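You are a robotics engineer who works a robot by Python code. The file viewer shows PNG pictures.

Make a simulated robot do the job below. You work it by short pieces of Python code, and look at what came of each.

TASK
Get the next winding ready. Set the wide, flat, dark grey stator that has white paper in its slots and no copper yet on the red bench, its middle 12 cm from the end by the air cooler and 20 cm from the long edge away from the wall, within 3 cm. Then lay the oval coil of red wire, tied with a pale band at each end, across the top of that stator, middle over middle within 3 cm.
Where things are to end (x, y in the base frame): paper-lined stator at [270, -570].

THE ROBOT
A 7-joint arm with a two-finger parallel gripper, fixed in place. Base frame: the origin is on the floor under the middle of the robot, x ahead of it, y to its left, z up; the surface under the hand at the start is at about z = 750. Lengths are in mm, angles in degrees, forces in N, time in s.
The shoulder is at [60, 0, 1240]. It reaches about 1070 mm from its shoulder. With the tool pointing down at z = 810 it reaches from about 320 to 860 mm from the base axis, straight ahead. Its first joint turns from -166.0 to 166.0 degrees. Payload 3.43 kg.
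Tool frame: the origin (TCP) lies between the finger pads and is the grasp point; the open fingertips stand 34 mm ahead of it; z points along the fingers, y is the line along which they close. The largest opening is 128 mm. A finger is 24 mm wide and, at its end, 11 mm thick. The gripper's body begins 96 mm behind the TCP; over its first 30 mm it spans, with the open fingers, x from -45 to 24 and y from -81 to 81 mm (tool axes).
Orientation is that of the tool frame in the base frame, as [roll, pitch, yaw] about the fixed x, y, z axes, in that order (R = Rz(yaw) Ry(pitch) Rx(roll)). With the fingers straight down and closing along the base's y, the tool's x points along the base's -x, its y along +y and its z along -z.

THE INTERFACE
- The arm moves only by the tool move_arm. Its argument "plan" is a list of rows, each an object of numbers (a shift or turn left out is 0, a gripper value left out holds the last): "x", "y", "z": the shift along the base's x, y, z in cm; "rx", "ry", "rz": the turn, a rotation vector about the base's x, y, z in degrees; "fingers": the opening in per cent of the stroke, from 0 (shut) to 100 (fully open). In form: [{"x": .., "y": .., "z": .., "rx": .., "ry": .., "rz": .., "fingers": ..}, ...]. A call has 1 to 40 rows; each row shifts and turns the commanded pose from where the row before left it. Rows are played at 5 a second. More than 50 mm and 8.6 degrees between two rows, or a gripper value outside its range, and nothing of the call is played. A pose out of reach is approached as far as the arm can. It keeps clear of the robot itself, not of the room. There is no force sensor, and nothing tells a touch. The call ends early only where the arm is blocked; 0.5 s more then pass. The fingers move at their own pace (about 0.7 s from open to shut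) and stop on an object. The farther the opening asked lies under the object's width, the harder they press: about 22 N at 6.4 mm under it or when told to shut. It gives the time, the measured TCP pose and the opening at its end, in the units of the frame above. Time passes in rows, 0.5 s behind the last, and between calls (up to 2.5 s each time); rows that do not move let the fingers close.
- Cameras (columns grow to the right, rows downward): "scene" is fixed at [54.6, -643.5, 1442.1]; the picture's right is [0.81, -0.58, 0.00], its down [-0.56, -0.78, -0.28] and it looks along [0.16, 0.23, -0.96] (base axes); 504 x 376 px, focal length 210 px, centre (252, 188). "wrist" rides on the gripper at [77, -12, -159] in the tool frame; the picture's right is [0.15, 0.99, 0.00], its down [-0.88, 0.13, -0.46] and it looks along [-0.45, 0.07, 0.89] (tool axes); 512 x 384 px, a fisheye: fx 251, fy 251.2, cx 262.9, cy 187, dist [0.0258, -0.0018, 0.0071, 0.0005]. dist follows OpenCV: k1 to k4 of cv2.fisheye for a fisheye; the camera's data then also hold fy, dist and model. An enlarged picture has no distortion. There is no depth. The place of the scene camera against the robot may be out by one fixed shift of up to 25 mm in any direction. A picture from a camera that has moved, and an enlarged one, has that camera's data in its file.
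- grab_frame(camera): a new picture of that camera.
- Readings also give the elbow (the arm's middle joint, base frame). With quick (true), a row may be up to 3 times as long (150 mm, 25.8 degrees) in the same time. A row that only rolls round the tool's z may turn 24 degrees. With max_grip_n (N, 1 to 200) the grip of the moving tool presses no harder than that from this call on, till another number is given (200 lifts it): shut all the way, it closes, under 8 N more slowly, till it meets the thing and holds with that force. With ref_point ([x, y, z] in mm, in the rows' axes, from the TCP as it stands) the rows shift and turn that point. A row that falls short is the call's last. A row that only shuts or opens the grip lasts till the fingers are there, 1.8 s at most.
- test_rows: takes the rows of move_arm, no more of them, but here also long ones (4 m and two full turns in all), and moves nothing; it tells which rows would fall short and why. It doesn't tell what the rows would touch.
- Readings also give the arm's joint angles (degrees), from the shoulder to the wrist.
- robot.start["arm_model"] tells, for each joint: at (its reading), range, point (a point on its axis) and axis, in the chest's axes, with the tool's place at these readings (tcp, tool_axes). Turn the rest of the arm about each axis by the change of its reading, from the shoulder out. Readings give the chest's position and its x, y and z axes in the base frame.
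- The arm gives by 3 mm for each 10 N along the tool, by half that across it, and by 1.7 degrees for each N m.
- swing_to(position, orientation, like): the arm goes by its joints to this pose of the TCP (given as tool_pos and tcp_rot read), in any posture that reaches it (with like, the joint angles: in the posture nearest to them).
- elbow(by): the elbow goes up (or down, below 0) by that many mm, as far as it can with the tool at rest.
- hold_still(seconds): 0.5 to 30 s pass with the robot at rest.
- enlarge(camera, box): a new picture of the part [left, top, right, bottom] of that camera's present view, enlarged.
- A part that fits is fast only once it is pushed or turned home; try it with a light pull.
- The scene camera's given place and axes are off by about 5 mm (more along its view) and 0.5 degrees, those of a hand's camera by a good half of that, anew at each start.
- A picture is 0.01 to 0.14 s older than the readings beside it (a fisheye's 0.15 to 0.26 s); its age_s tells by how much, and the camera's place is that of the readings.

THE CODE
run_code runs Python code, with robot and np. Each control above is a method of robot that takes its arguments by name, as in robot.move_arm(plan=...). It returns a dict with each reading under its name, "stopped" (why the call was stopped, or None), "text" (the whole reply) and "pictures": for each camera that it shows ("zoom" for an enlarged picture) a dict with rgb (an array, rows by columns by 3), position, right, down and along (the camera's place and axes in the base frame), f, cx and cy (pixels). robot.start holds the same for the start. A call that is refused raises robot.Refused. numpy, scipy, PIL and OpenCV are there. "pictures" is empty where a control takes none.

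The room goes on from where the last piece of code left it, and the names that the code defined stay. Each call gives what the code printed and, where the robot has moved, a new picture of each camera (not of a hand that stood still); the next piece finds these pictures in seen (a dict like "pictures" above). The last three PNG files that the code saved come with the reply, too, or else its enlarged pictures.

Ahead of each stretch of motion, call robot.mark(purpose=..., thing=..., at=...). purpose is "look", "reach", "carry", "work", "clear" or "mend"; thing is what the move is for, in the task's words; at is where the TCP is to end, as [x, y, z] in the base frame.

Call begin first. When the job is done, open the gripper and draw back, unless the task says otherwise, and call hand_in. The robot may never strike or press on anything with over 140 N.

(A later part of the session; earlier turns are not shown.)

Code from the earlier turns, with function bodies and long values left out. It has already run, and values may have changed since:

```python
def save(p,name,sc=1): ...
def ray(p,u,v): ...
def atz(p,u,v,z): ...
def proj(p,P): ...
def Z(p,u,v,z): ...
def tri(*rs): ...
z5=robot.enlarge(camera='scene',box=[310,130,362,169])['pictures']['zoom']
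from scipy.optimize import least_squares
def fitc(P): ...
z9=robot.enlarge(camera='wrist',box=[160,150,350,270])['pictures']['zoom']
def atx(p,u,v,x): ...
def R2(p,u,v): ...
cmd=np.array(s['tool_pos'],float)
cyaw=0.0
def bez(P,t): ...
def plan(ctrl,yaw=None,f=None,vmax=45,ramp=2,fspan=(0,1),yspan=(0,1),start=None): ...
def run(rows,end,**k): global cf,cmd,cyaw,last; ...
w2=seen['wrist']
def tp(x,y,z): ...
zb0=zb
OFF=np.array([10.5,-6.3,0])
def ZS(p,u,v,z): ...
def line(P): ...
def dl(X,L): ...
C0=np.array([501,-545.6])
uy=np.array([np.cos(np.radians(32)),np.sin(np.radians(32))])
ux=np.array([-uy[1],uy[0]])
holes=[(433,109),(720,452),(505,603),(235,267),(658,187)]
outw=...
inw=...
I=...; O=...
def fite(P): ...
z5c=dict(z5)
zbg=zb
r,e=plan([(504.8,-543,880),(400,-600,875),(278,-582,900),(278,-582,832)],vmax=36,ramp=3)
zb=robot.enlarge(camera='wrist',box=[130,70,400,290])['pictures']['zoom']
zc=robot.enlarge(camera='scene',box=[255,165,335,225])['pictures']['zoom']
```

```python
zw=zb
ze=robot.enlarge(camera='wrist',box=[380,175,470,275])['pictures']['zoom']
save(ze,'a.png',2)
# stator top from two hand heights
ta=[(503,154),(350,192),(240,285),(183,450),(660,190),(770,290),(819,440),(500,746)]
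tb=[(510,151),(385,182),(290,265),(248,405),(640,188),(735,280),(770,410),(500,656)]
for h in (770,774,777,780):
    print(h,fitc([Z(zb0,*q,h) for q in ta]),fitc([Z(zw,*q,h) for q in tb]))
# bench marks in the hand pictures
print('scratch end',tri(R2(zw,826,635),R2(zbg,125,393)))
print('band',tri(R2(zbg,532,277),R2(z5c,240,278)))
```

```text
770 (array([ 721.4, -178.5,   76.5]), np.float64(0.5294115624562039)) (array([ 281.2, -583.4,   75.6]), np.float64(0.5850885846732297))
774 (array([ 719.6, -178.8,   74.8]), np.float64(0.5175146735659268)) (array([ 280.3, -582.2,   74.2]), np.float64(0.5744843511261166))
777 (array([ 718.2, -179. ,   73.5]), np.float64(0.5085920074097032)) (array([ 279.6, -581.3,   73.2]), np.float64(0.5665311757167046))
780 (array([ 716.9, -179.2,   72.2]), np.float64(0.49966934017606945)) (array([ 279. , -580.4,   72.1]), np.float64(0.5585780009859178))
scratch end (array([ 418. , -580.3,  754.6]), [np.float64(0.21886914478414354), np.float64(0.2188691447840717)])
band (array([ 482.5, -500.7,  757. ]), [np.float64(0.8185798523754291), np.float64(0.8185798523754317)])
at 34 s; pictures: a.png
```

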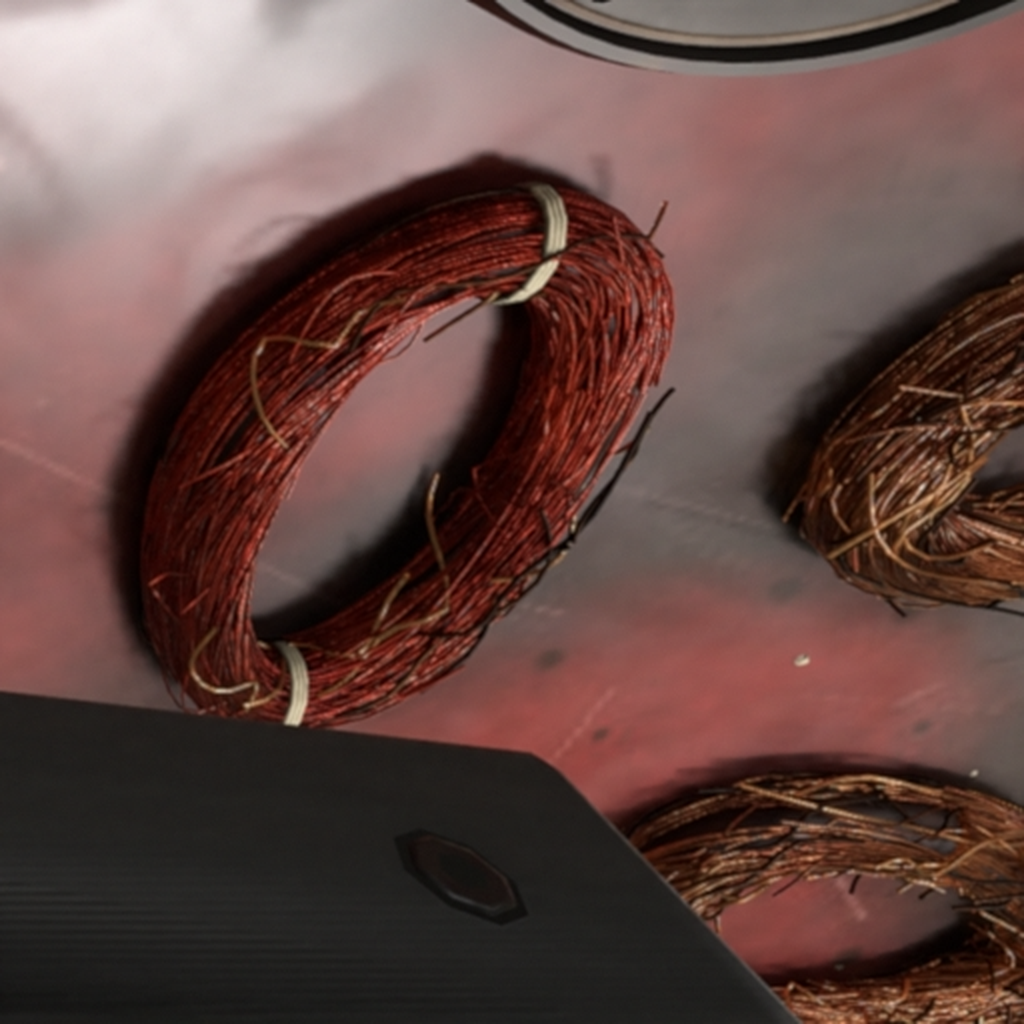

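```python
print('crumb',tri(R2(ze,801,660),R2(zbg,843,614)))
print('dot',tri(R2(ze,600,734),R2(zbg,639,734)))
print('scratch2 top',tri(R2(ze,612,689),R2(zbg,557,718)))
print('band1',tri(R2(ze,553,255),R2(zbg,532,277)))
print('wire tip',tri(R2(ze,426,339),R2(zbg,494,360)))
print('wire tip2',tri(R2(ze,286,447),R2(zbg,395,433)))
print('wire tip3',tri(R2(ze,665,202),R2(zbg,618,242)))
print('wire tip4',tri(R2(ze,436,476),R2(zbg,560,479)))
print('neigh wire',tri(R2(ze,902,388),R2(zbg,817,389)))
print('band2',tri(R2(ze,300,685),R2(zbg,490,632)))
print('red wire end',tri(R2(zw,487,120),R2(z9,340,10)))
for q in [(550,240),(300,690)]: print([Z(ze,*q,h) for h in (758,762,766)])
for q in [(533,280),(490,632)]: print([Z(zbg,*q,h) for h in (758,762,766)])
zf=robot.enlarge(camera='scene',box=[310,130,362,169])['pictures']['zoom']
save(zf,'a.png',2)
```

```text
crumb (array([ 605.8, -521.5,  757.5]), [np.float64(0.2764132654417763), np.float64(0.2764132654417652)])
dot (array([ 557.7, -557.6,  789.2]), [np.float64(10.695083881480315), np.float64(10.695083881480178)])
scratch2 top (array([ 526. , -550.6,  808. ]), [np.float64(13.688798235140741), np.float64(13.688798235140624)])
band1 (array([ 480.7, -499. ,  768.5]), [np.float64(0.1445168407096869), np.float64(0.1445168407094443)])
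wire tip (array([ 485.4, -519.5,  761.9]), [np.float64(0.10974611062648382), np.float64(0.10974611062626388)])
wire tip2 (array([ 475.7, -545. ,  770.3]), [np.float64(0.2400095133463954), np.float64(0.24000951334652695)])
wire tip3 (array([ 491.9, -482.9,  763.3]), [np.float64(0.18791911632234876), np.float64(0.18791911632242023)])
wire tip4 (array([ 517.8, -535.7,  755.9]), [np.float64(0.033623541724580146), np.float64(0.033623541724855883)])
neigh wire (array([ 548. , -480.7,  768. ]), [np.float64(0.23278443000658644), np.float64(0.23278443000669016)])
band2 (array([ 526.1, -577.6,  766.4]), [np.float64(0.820524383379454), np.float64(0.8205243833796285)])
red wire end (array([ 227. , -520.6,  747.4]), [np.float64(1.2115056939304534), np.float64(1.2115056939304159)])
[array([ 489.6, -496.8,  758. ]), array([ 485.2, -497.2,  762. ]), array([ 480.7, -497.6,  766. ])]
[array([ 537.4, -579.8,  758. ]), array([ 532.1, -578.7,  762. ]), array([ 526.9, -577.7,  766. ])]
[array([ 482.5, -500.3,  758. ]), array([ 482. , -499.9,  762. ]), array([ 481.5, -499.5,  766. ])]
[array([ 529.7, -583.1,  758. ]), array([ 528.2, -580.9,  762. ]), array([ 526.7, -578.7,  766. ])]
at 34 s; pictures: a.png
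```

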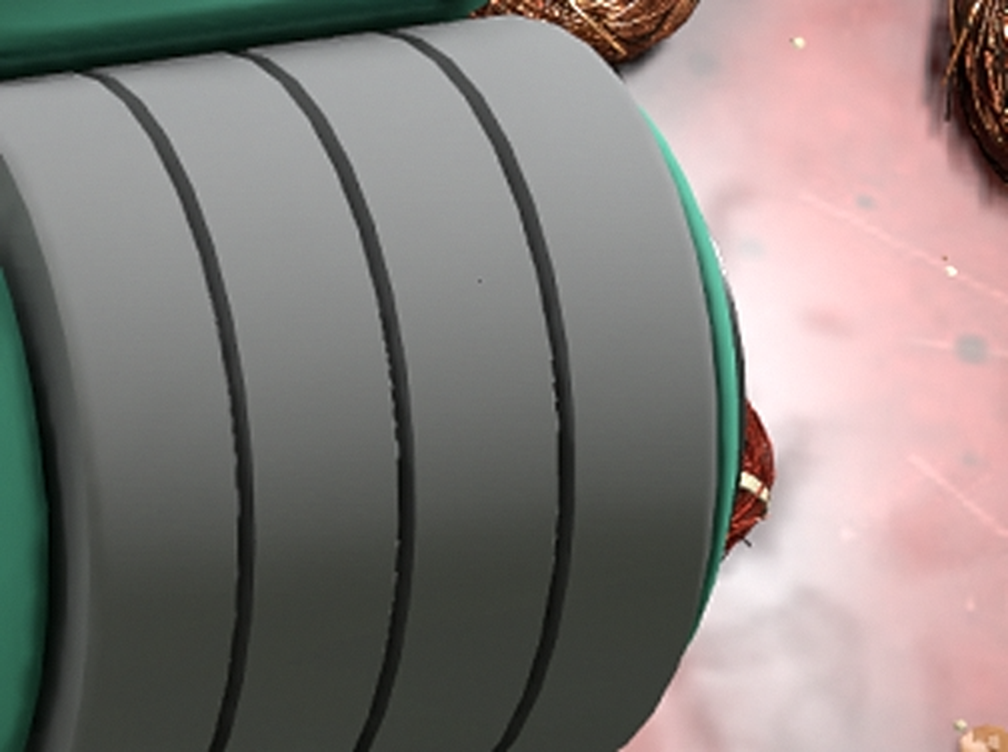

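```python
g=robot.grab_frame(camera='wrist');wn=g['pictures']['wrist'];print(g['text'])
zn=robot.enlarge(camera='wrist',box=[150,70,380,270])['pictures']['zoom']
def axes(p): return np.array([p['right'],p['down'],p['along']])
rel=axes(zn)@axes(wn).T
def like(wp):
    A=rel@axes(wp);d=dict(zn);d.update(position=wp['position'],right=A[0],down=A[1],along=A[2]);return d
z880=like(w2)
m880=[(647,57),(836,153),(424,351),(633,96),(807,44),(774,533),(593,69)]
m788=[(714,66),(943,188),(437,420),(699,111),(918,50),(834,616),(648,83)]
for h in (740,745,750,755):
    A=np.array([Z(z880,*q,h)[:2] for q in m880]);B=np.array([Z(zb0,*q,h)[:2] for q in m788])
    A-=A.mean(0);B-=B.mean(0);print(h,'scale ratio %.4f'%(np.linalg.norm(A)/np.linalg.norm(B)),np.abs(A-B).max())
# fingertips: spacing seen at the nominal tip depth
for nm,qs,op in [('32',[(424,438),(588,464)],31.9),('95',[(270,417),(741,485)],94.7)]:
    for dz in (30,34,38):
        a,b=[Z(z880,*q,880.2-dz) for q in qs];print(nm,dz,np.linalg.norm(a-b)-op,(a+b)/2-[716.4,-173.7,880.2])
```

```text
taken
740 scale ratio 0.9646 3.668742045052113
745 scale ratio 0.9719 2.864501531076712
750 scale ratio 0.9795 2.060261017101425
755 scale ratio 0.9876 1.256020503126365
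32 30 2.1816518048329456 [-13.   -1.4 -30. ]
32 34 2.899538098773583 [-11.6  -1.2 -34. ]
32 38 3.617424392714277 [-10.3  -0.9 -38. ]
95 30 2.974941351061119 [-13.   -0.8 -30. ]
95 34 5.032338746554771 [-11.6  -0.5 -34. ]
95 38 7.089736142048437 [-10.3  -0.3 -38. ]
at 34 s; pictures: 049_zoom.png
```

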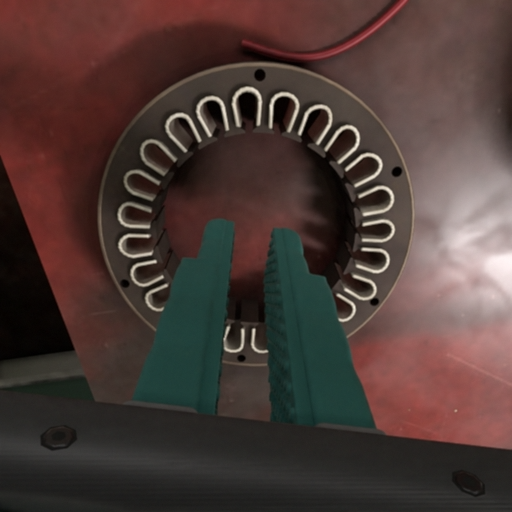

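```python
robot.mark(purpose='mend',thing='oval coil of red wire',at=[504,-543,783])
cf=12
r,e=plan([(330,-585,865),(503.5,-545,900),(503.5,-543,850),(503.5,-543,792)],f=74,vmax=42,ramp=2,fspan=(0,.55))
r+=[dict(z=-.6),dict(z=-.3)]
run(r,(e[0]+[0,0,-9],e[1],e[2]),max_grip_n=200)
zb=robot.enlarge(camera='wrist',box=[190,80,340,230])['pictures']['zoom']
zc=robot.enlarge(camera='scene',box=[310,130,362,169])['pictures']['zoom']
save(zb,'a.png',2);save(zc,'b.png',2)
```

```text
time_s: 37.0
tool_pos: [503.4, -542.7, 783.2]
tcp_rot: [179.9, -0.1, 117.3]
opening: 94.7
joint angles: [18.4, 75.0, 96.7, 66.6, 101.3, 78.1, 155.5]
elbow: [442.6, -169.9, 1124.6]
joints allow a turn about the tool's z of: [10.0, -340.0]
chest position: [60.2, 0.5, 1239.9]
chest axes: [[1.0, 0.0016, -0.0003], [-0.0016, 1.0, 0.0], [0.0003, 0.0, 1.0]]
cmd [ 503.5 -543.   783. ] -62.5 74 stopped None
at 37 s; pictures: scene, wrist, a.png, b.png
```

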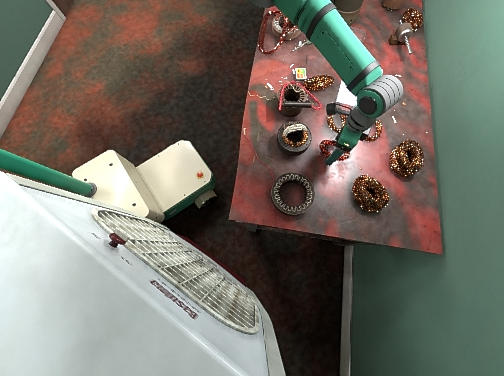

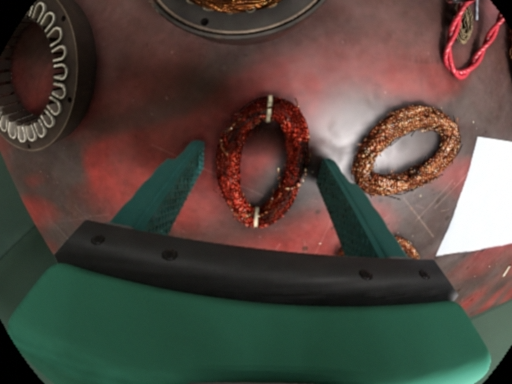

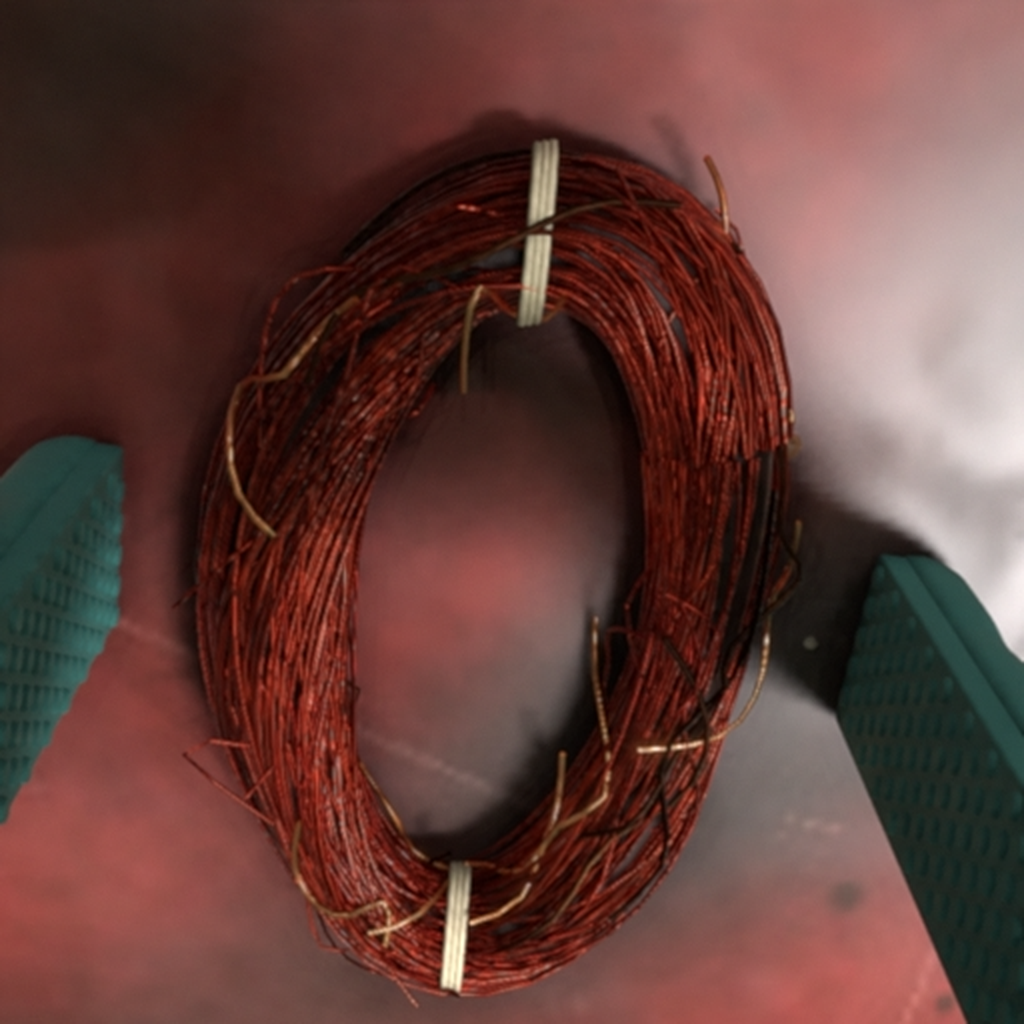

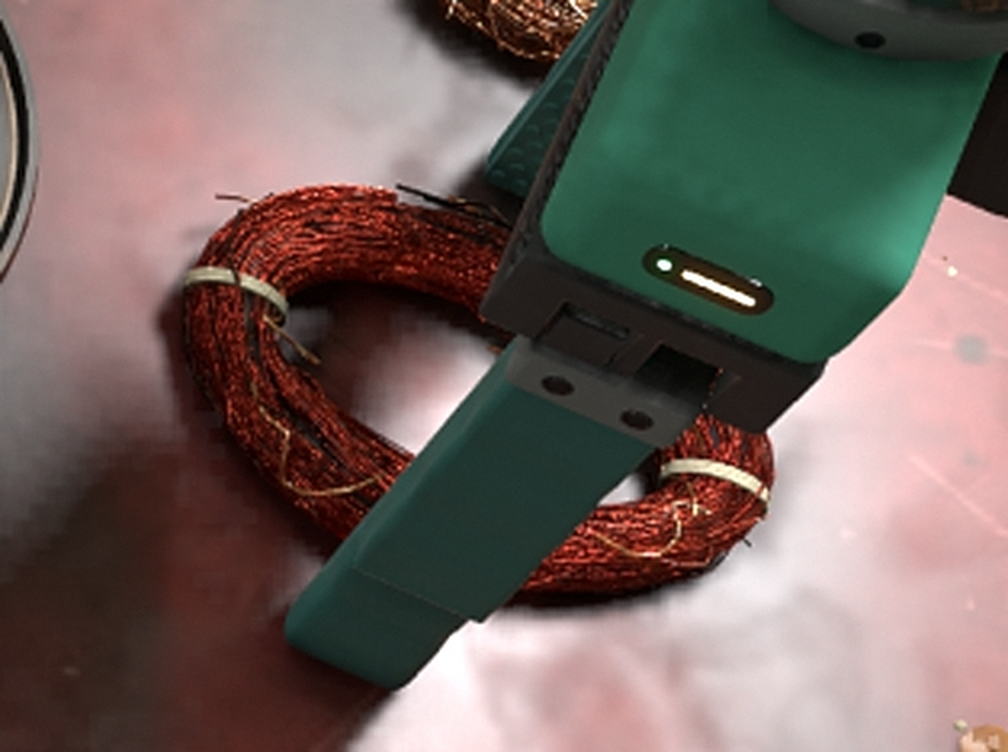

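```python
r=[dict(z=-.2,fingers=70),dict(fingers=0),dict(fingers=0),dict(fingers=0)]
run(r,(cmd+[0,0,-2],cyaw,0))
zb=robot.enlarge(camera='wrist',box=[190,80,340,230])['pictures']['zoom']
save(zb,'a.png',2)
```

```text
time_s: 38.2
tool_pos: [504.4, -543.6, 784.0]
tcp_rot: [-180.0, -0.1, 117.4]
opening: 68.5
joint angles: [18.4, 75.0, 96.8, 66.5, 101.3, 78.0, 155.6]
elbow: [442.6, -169.9, 1124.6]
joints allow a turn about the tool's z of: [10.0, -340.0]
chest position: [59.7, 0.5, 1240.0]
chest axes: [[1.0, -0.0001, 0.0002], [0.0001, 1.0, 0.0], [-0.0002, 0.0, 1.0]]
cmd [ 503.5 -543.   781. ] -62.5 0 stopped None
at 38 s; pictures: scene, wrist, a.png
```

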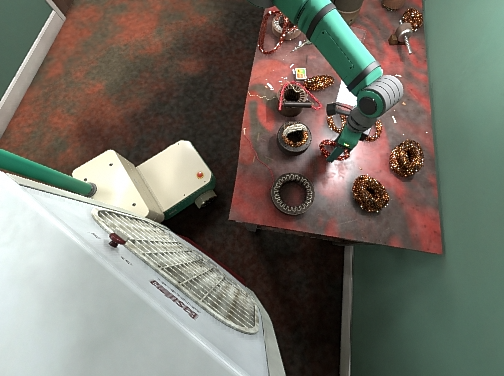

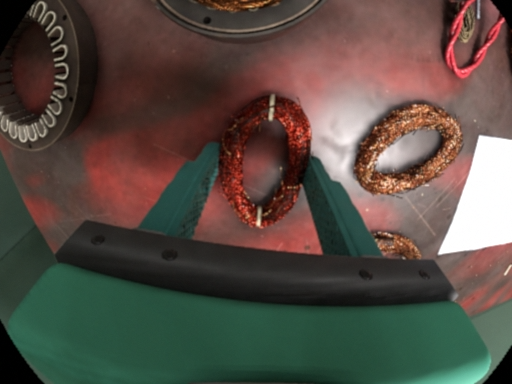

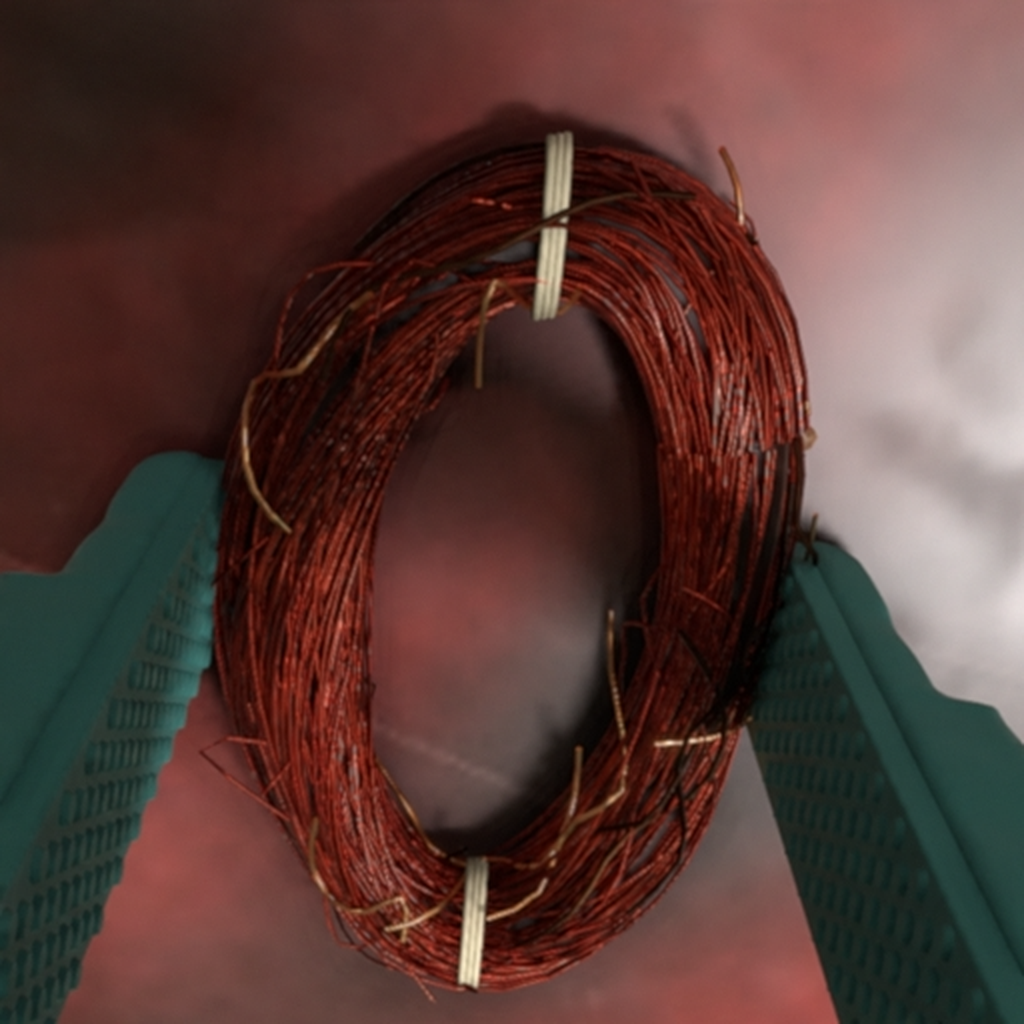

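```python
zbg=zb
robot.mark(purpose='carry',thing='oval coil of red wire',at=[278,-582,812])
r=[dict(z=.2),dict(z=.3),dict(z=.4),dict(z=.6),dict(z=.6),dict(z=.4)]
run(r,(cmd+[0,0,25],cyaw,0))
zb=robot.enlarge(camera='wrist',box=[190,80,340,230])['pictures']['zoom']
zc=robot.enlarge(camera='scene',box=[310,125,370,170])['pictures']['zoom']
save(zb,'a.png',2);save(zc,'b.png',2)
```

```text
time_s: 39.9
tool_pos: [503.4, -542.4, 805.5]
tcp_rot: [-180.0, -0.1, 117.4]
opening: 68.5
joint angles: [17.7, 76.6, 96.2, 68.4, 100.4, 79.4, 154.7]
elbow: [448.3, -166.7, 1135.9]
joints allow a turn about the tool's z of: [10.0, -340.0]
chest position: [59.9, 0.4, 1239.9]
chest axes: [[1.0, -0.0001, 0.0], [0.0001, 1.0, 0.0001], [0.0, -0.0001, 1.0]]
cmd [ 503.5 -543.   806. ] -62.5 0 stopped None
at 40 s; pictures: scene, wrist, a.png, b.png
```

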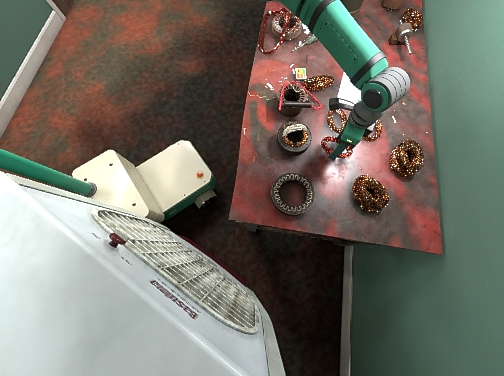

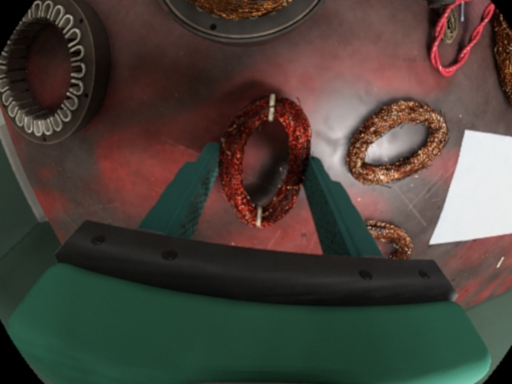

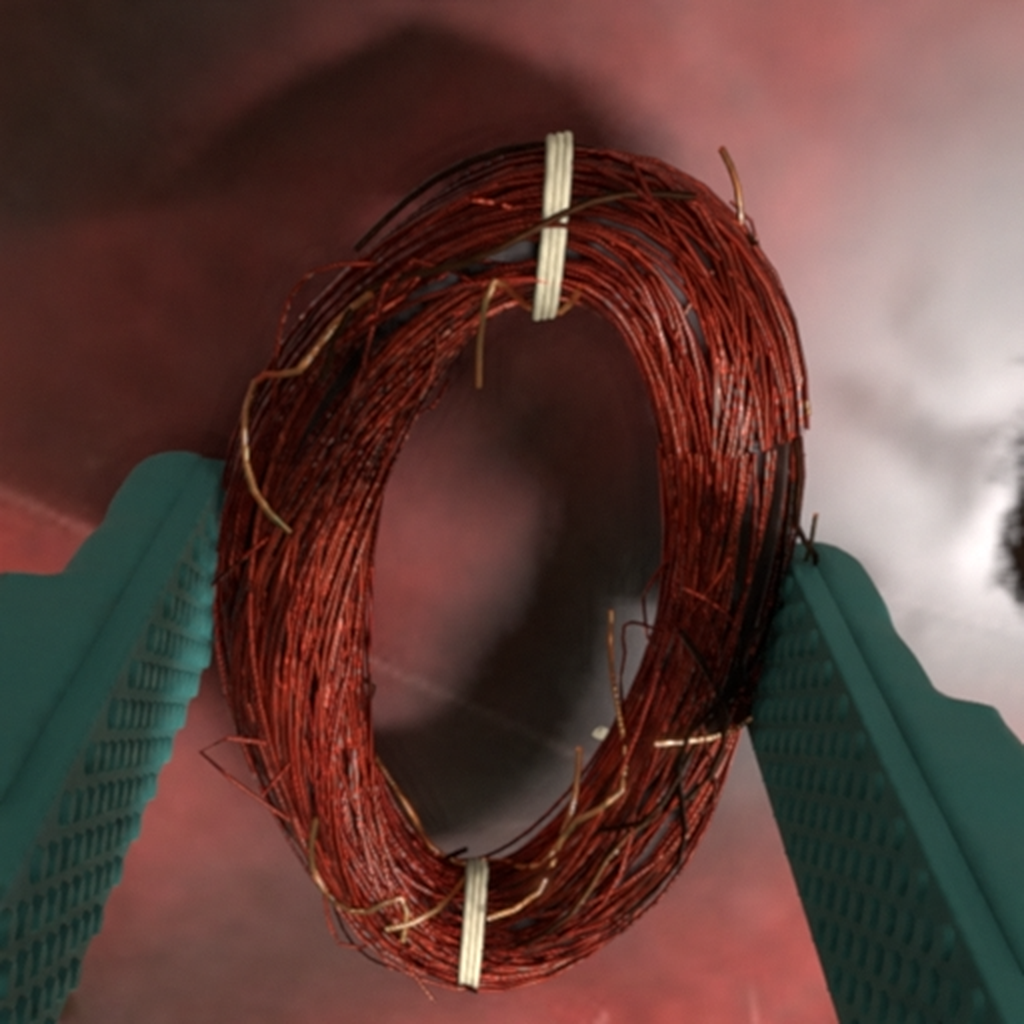

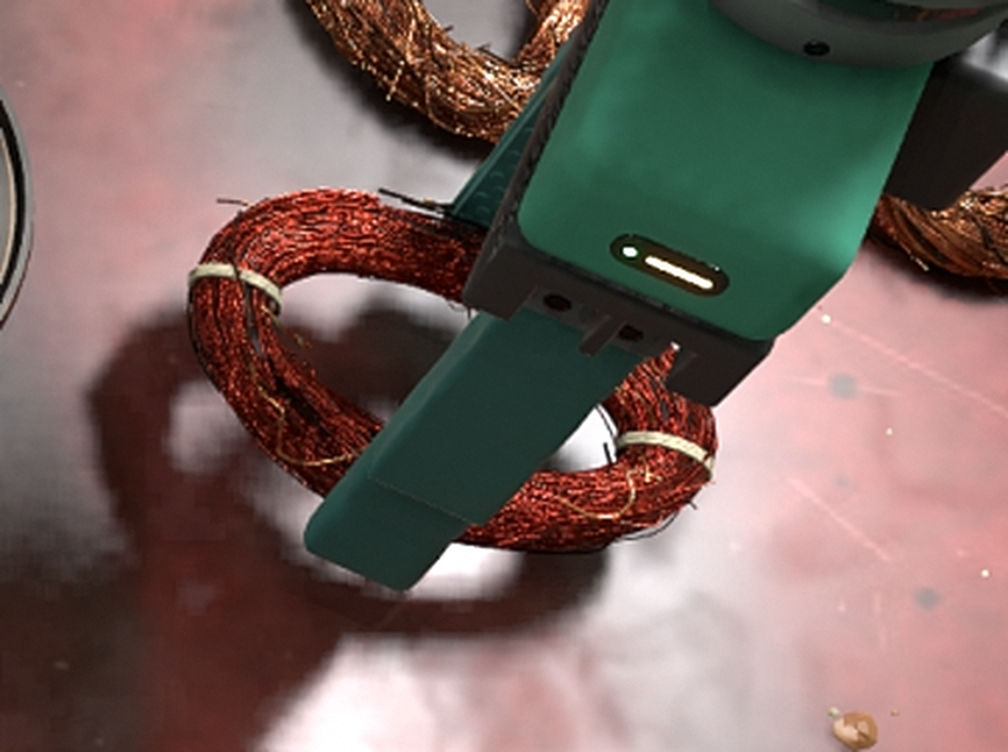

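```python
robot.mark(purpose='carry',thing='oval coil of red wire',at=[278,-582,812])
r,e=plan([(500,-548,870),(400,-600,865),(278.5,-582,885),(278.5,-582,824)],vmax=32,ramp=3)
run(r,e)
zb=robot.enlarge(camera='wrist',box=[130,70,400,290])['pictures']['zoom']
zc=robot.enlarge(camera='scene',box=[255,165,335,225])['pictures']['zoom']
save(zb,'a.png',2);save(zc,'b.png',2)
```

```text
time_s: 42.8
tool_pos: [279.4, -583.1, 823.8]
tcp_rot: [-180.0, -0.1, 117.4]
opening: 68.5
joint angles: [26.6, 76.1, 96.9, 88.9, 103.9, 83.1, 125.4]
elbow: [419.8, -224.5, 1128.9]
joints allow a turn about the tool's z of: [40.0, -320.0]
chest position: [59.9, 0.3, 1239.9]
chest axes: [[1.0, 0.0, 0.0001], [0.0, 1.0, 0.0001], [-0.0001, -0.0001, 1.0]]
cmd [ 278.5 -582.   824. ] -62.5 0 stopped None
at 43 s; pictures: scene, wrist, a.png, b.png
```

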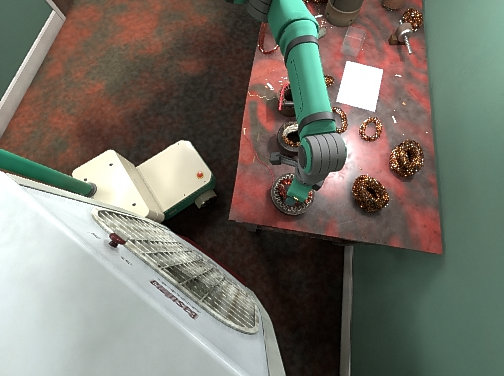

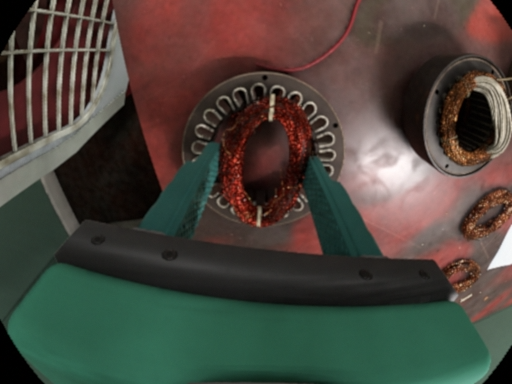

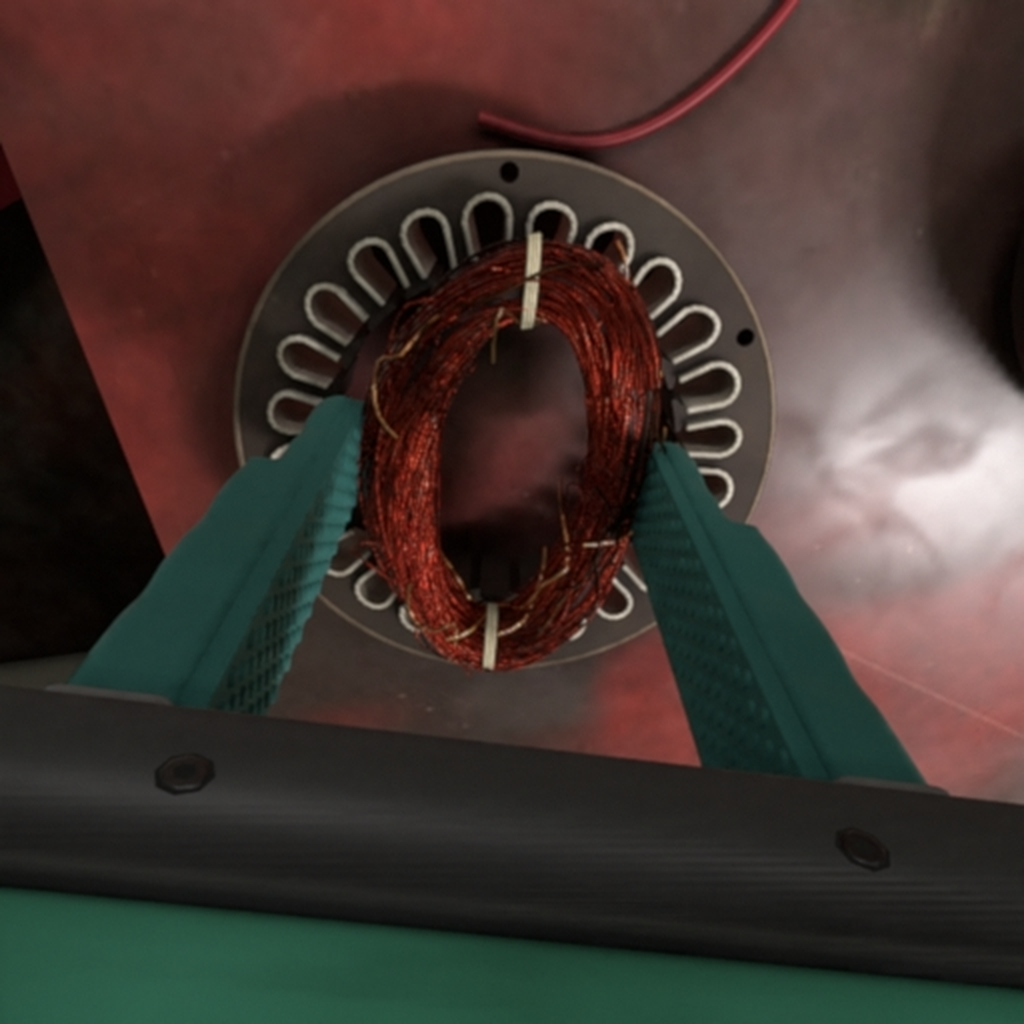

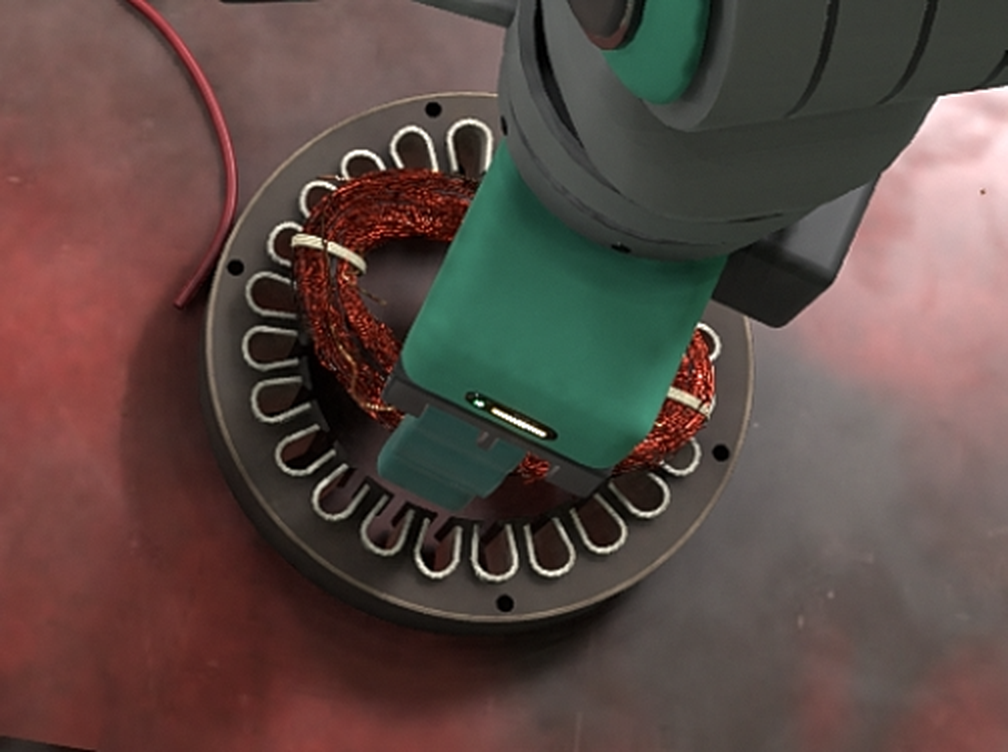

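```python
ux=np.array([np.cos(np.radians(117.4)),np.sin(np.radians(117.4))]);uy=np.array([ux[1],-ux[0]])
Sc=fitc([ZS(zc,*q,777) for q in holes])[0][:2]
ends=[ZS(zc,291,241,797),ZS(zc,712,409,797)]
m=(ends[0]+ends[1])[:2]/2;print('scene',Sc,m,np.linalg.norm(ends[0]-ends[1]),(m-Sc)@ux,(m-Sc)@uy)
tw=[(510,150),(380,180),(280,265),(235,405),(640,188),(740,280),(775,415),(570,659),(400,648),(330,606)]
for dz in (0,4):
    Sw=fitc([Z(zb,*q,777+dz) for q in tw])[0]
    ends=[Z(zb,535,234,797+dz),Z(zb,489,668,797+dz)];ins=[Z(zb,527,329,797+dz),Z(zb,492,604,797+dz)]
    m=(ends[0]+ends[1]+ins[0]+ins[1])[:2]/4;print('wrist',Sw,m,np.linalg.norm(ends[0]-ends[1]),(m-Sw[:2])@ux,(m-Sw[:2])@uy)
```

```text
scene [ 277.4 -583.1] [ 279.3 -583.2] 113.33193438824125 -0.9745787428198288 1.611265385415435
wrist [ 280.4 -580.1   73. ] [ 281.5 -580. ] 116.3429524973862 -0.42363626217311284 0.9855678981590525
wrist [ 279.5 -578.9   71.5] [ 280.5 -578.7] 113.83960763461303 -0.2549613424642927 0.9394532313542251
at 43 s; pictures: none, as the robot has not moved
```

```python
r=[dict(x=-.05,y=.01,z=-.4),dict(x=-.05,y=.01,z=-.45),dict(z=-.3),dict(z=-.15)]
run(r,(cmd+[-1,.2,-13],cyaw,0))
zb=robot.enlarge(camera='wrist',box=[130,70,400,290])['pictures']['zoom']
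zc=robot.enlarge(camera='scene',box=[255,165,335,225])['pictures']['zoom']
save(zb,'a.png',2);save(zc,'b.png',2)
```

```text
time_s: 43.6
tool_pos: [277.6, -581.1, 813.7]
tcp_rot: [-180.0, -0.1, 117.4]
opening: 68.5
joint angles: [26.8, 75.6, 97.4, 88.5, 104.4, 82.5, 125.4]
elbow: [416.2, -224.3, 1129.2]
joints allow a turn about the tool's z of: [40.0, -320.0]
chest position: [59.8, 0.6, 1239.9]
chest axes: [[1.0, 0.0, 0.0001], [0.0, 1.0, -0.0001], [-0.0001, 0.0001, 1.0]]
cmd [ 277.5 -581.8  811. ] -62.5 0 stopped None
at 44 s; pictures: scene, wrist, a.png, b.png
```

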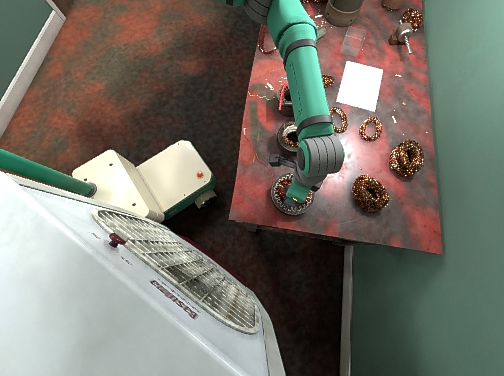

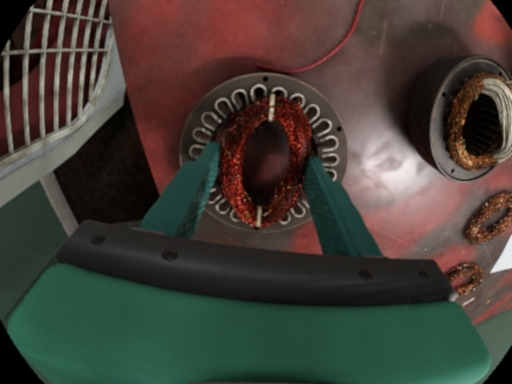

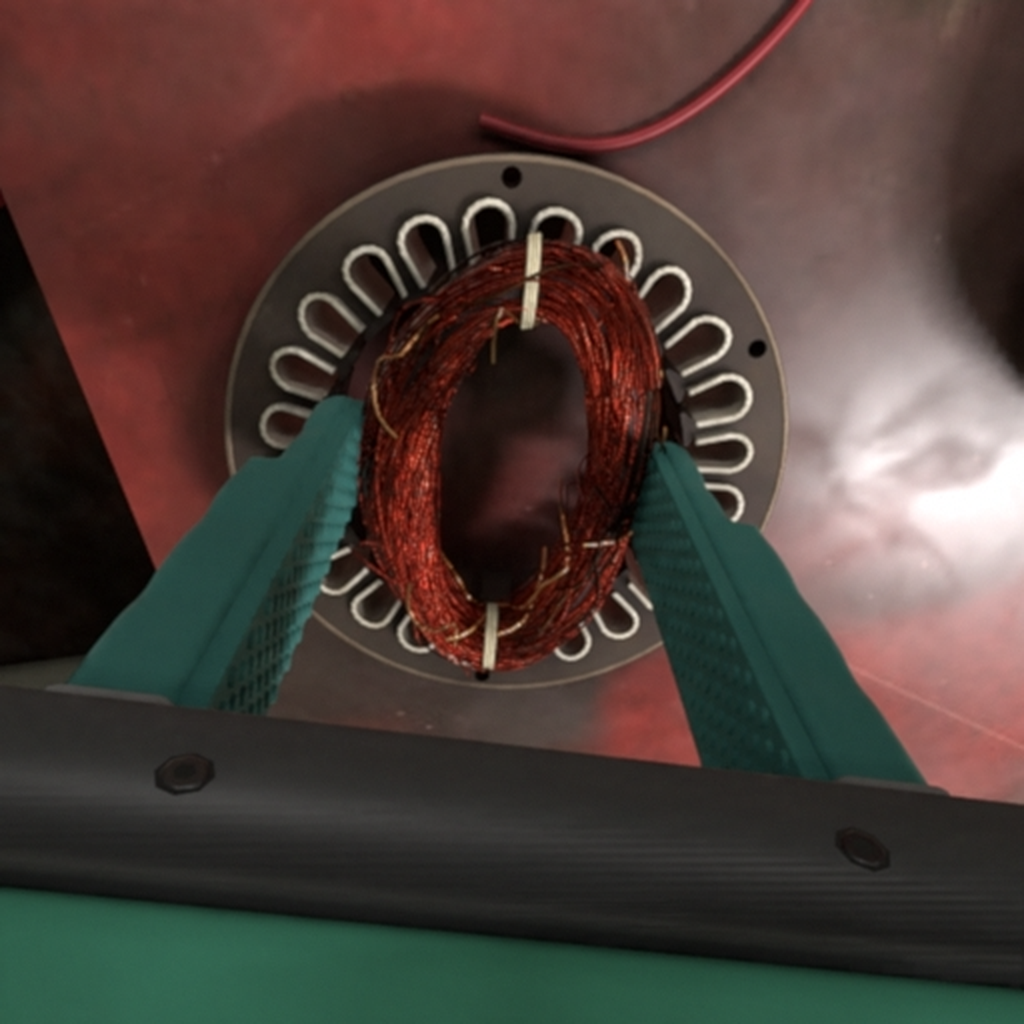

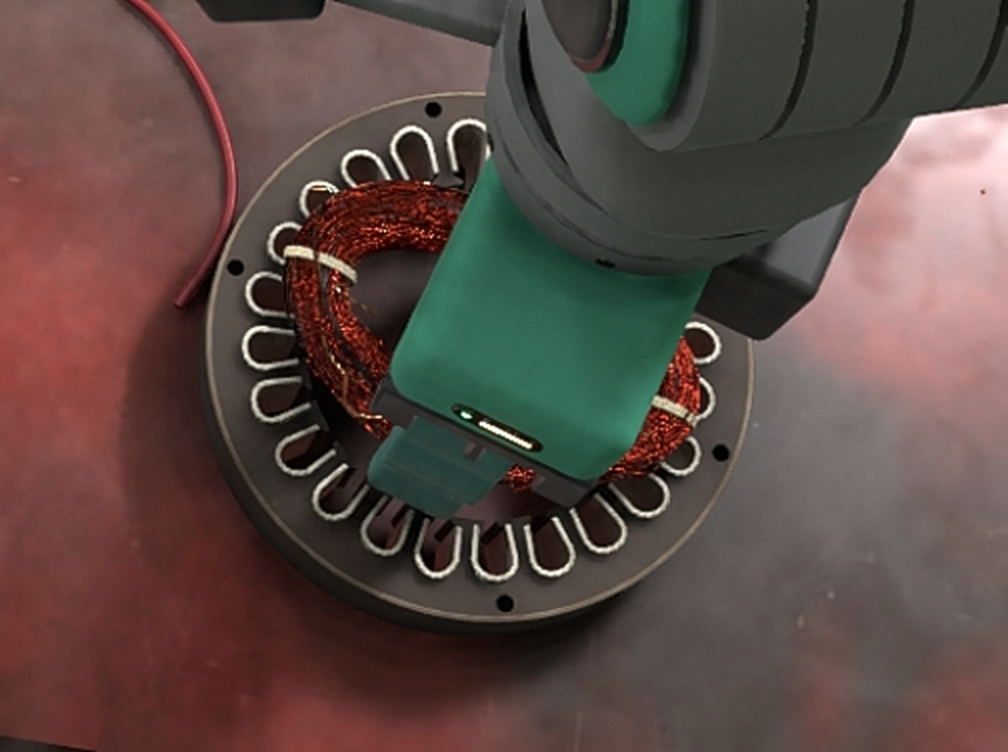

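```python
zq=robot.enlarge(camera='wrist',box=[130,70,400,290]);print(zq['text'],{k:v for k,v in zq.items() if k not in('pictures','text')})
zq=zq['pictures']['zoom'];print(zq['position'],zb['position'])
save(zq,'a.png',2)
```

```text
1.59 times; it has an f, cx and cy of its own {'stopped': None, '1.59 times; it has an f, cx and cy of its own': ''}
[ 232.8 -518.1  974.6] [ 232.8 -518.1  974.6]
at 44 s; pictures: a.png
```

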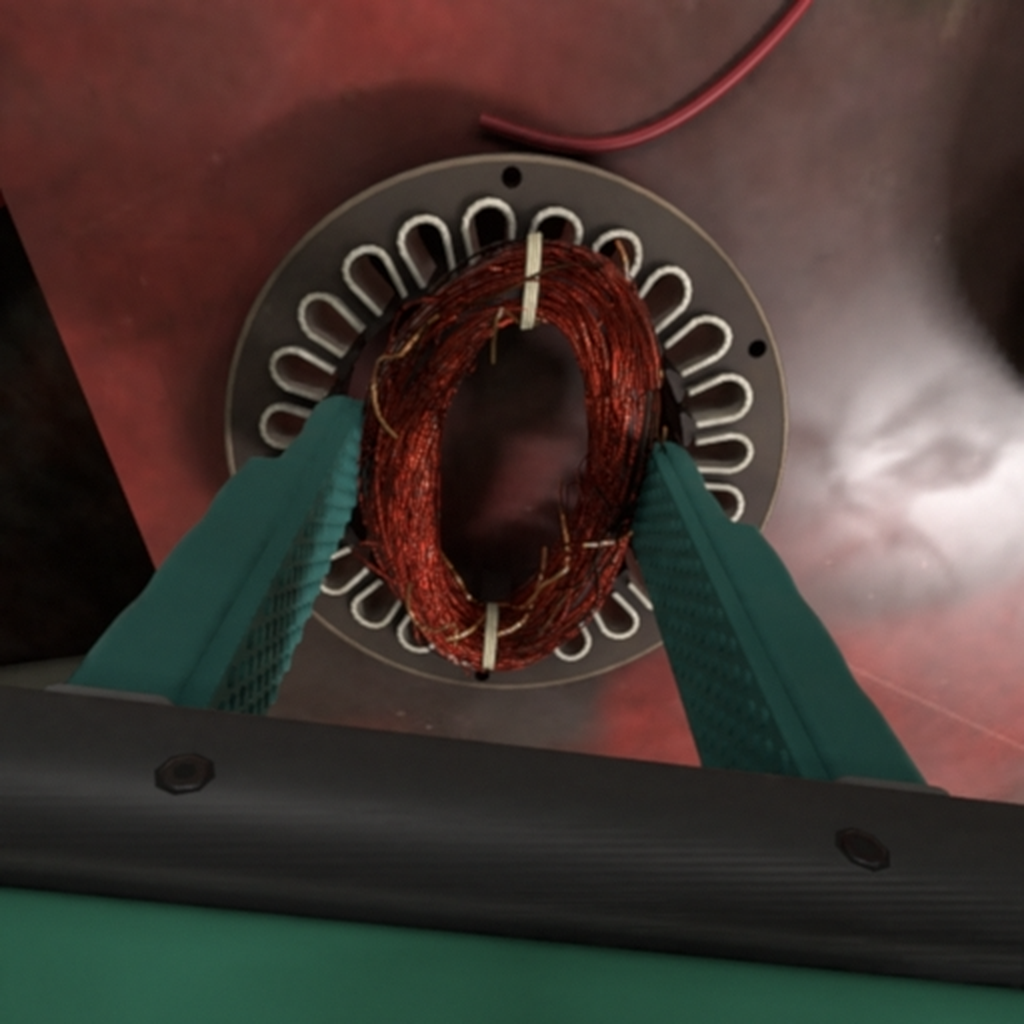

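```python
robot.mark(purpose='clear',thing='oval coil of red wire',at=[278,-582,950])
r0=[dict(z=.25,fingers=56),dict(z=.05,fingers=60),dict(z=.3,fingers=63)]
st=(cmd+[0,0,6],cyaw,63)
r,e=plan([(277.5,-581.8,950)],f=100,vmax=36,ramp=2,fspan=(.05,.8),start=st)
run(r0+r,e)
zb=robot.enlarge(camera='wrist',box=[185,70,335,200])['pictures']['zoom']
zc=robot.enlarge(camera='scene',box=[255,165,335,225])['pictures']['zoom']
zd2=robot.enlarge(camera='scene',box=[220,0,452,260])['pictures']['zoom']
save(zb,'a.png',2);save(zc,'b.png',2);save(zd2,'c.png',2)
```

```text
time_s: 46.0
tool_pos: [278.6, -582.1, 951.4]
tcp_rot: [-179.7, -0.1, 117.7]
opening: 127.3
joint angles: [25.9, 84.6, 89.3, 93.3, 95.1, 90.9, 123.2]
elbow: [431.5, -224.4, 1200.6]
joints allow a turn about the tool's z of: [40.0, -300.0]
chest position: [59.9, 0.4, 1239.9]
chest axes: [[1.0, 0.0, 0.0001], [0.0, 1.0, 0.0001], [-0.0001, -0.0001, 1.0]]
cmd [ 277.5 -581.8  950. ] -62.5 100 stopped None
at 46 s; pictures: scene, wrist, a.png, b.png, c.png
```

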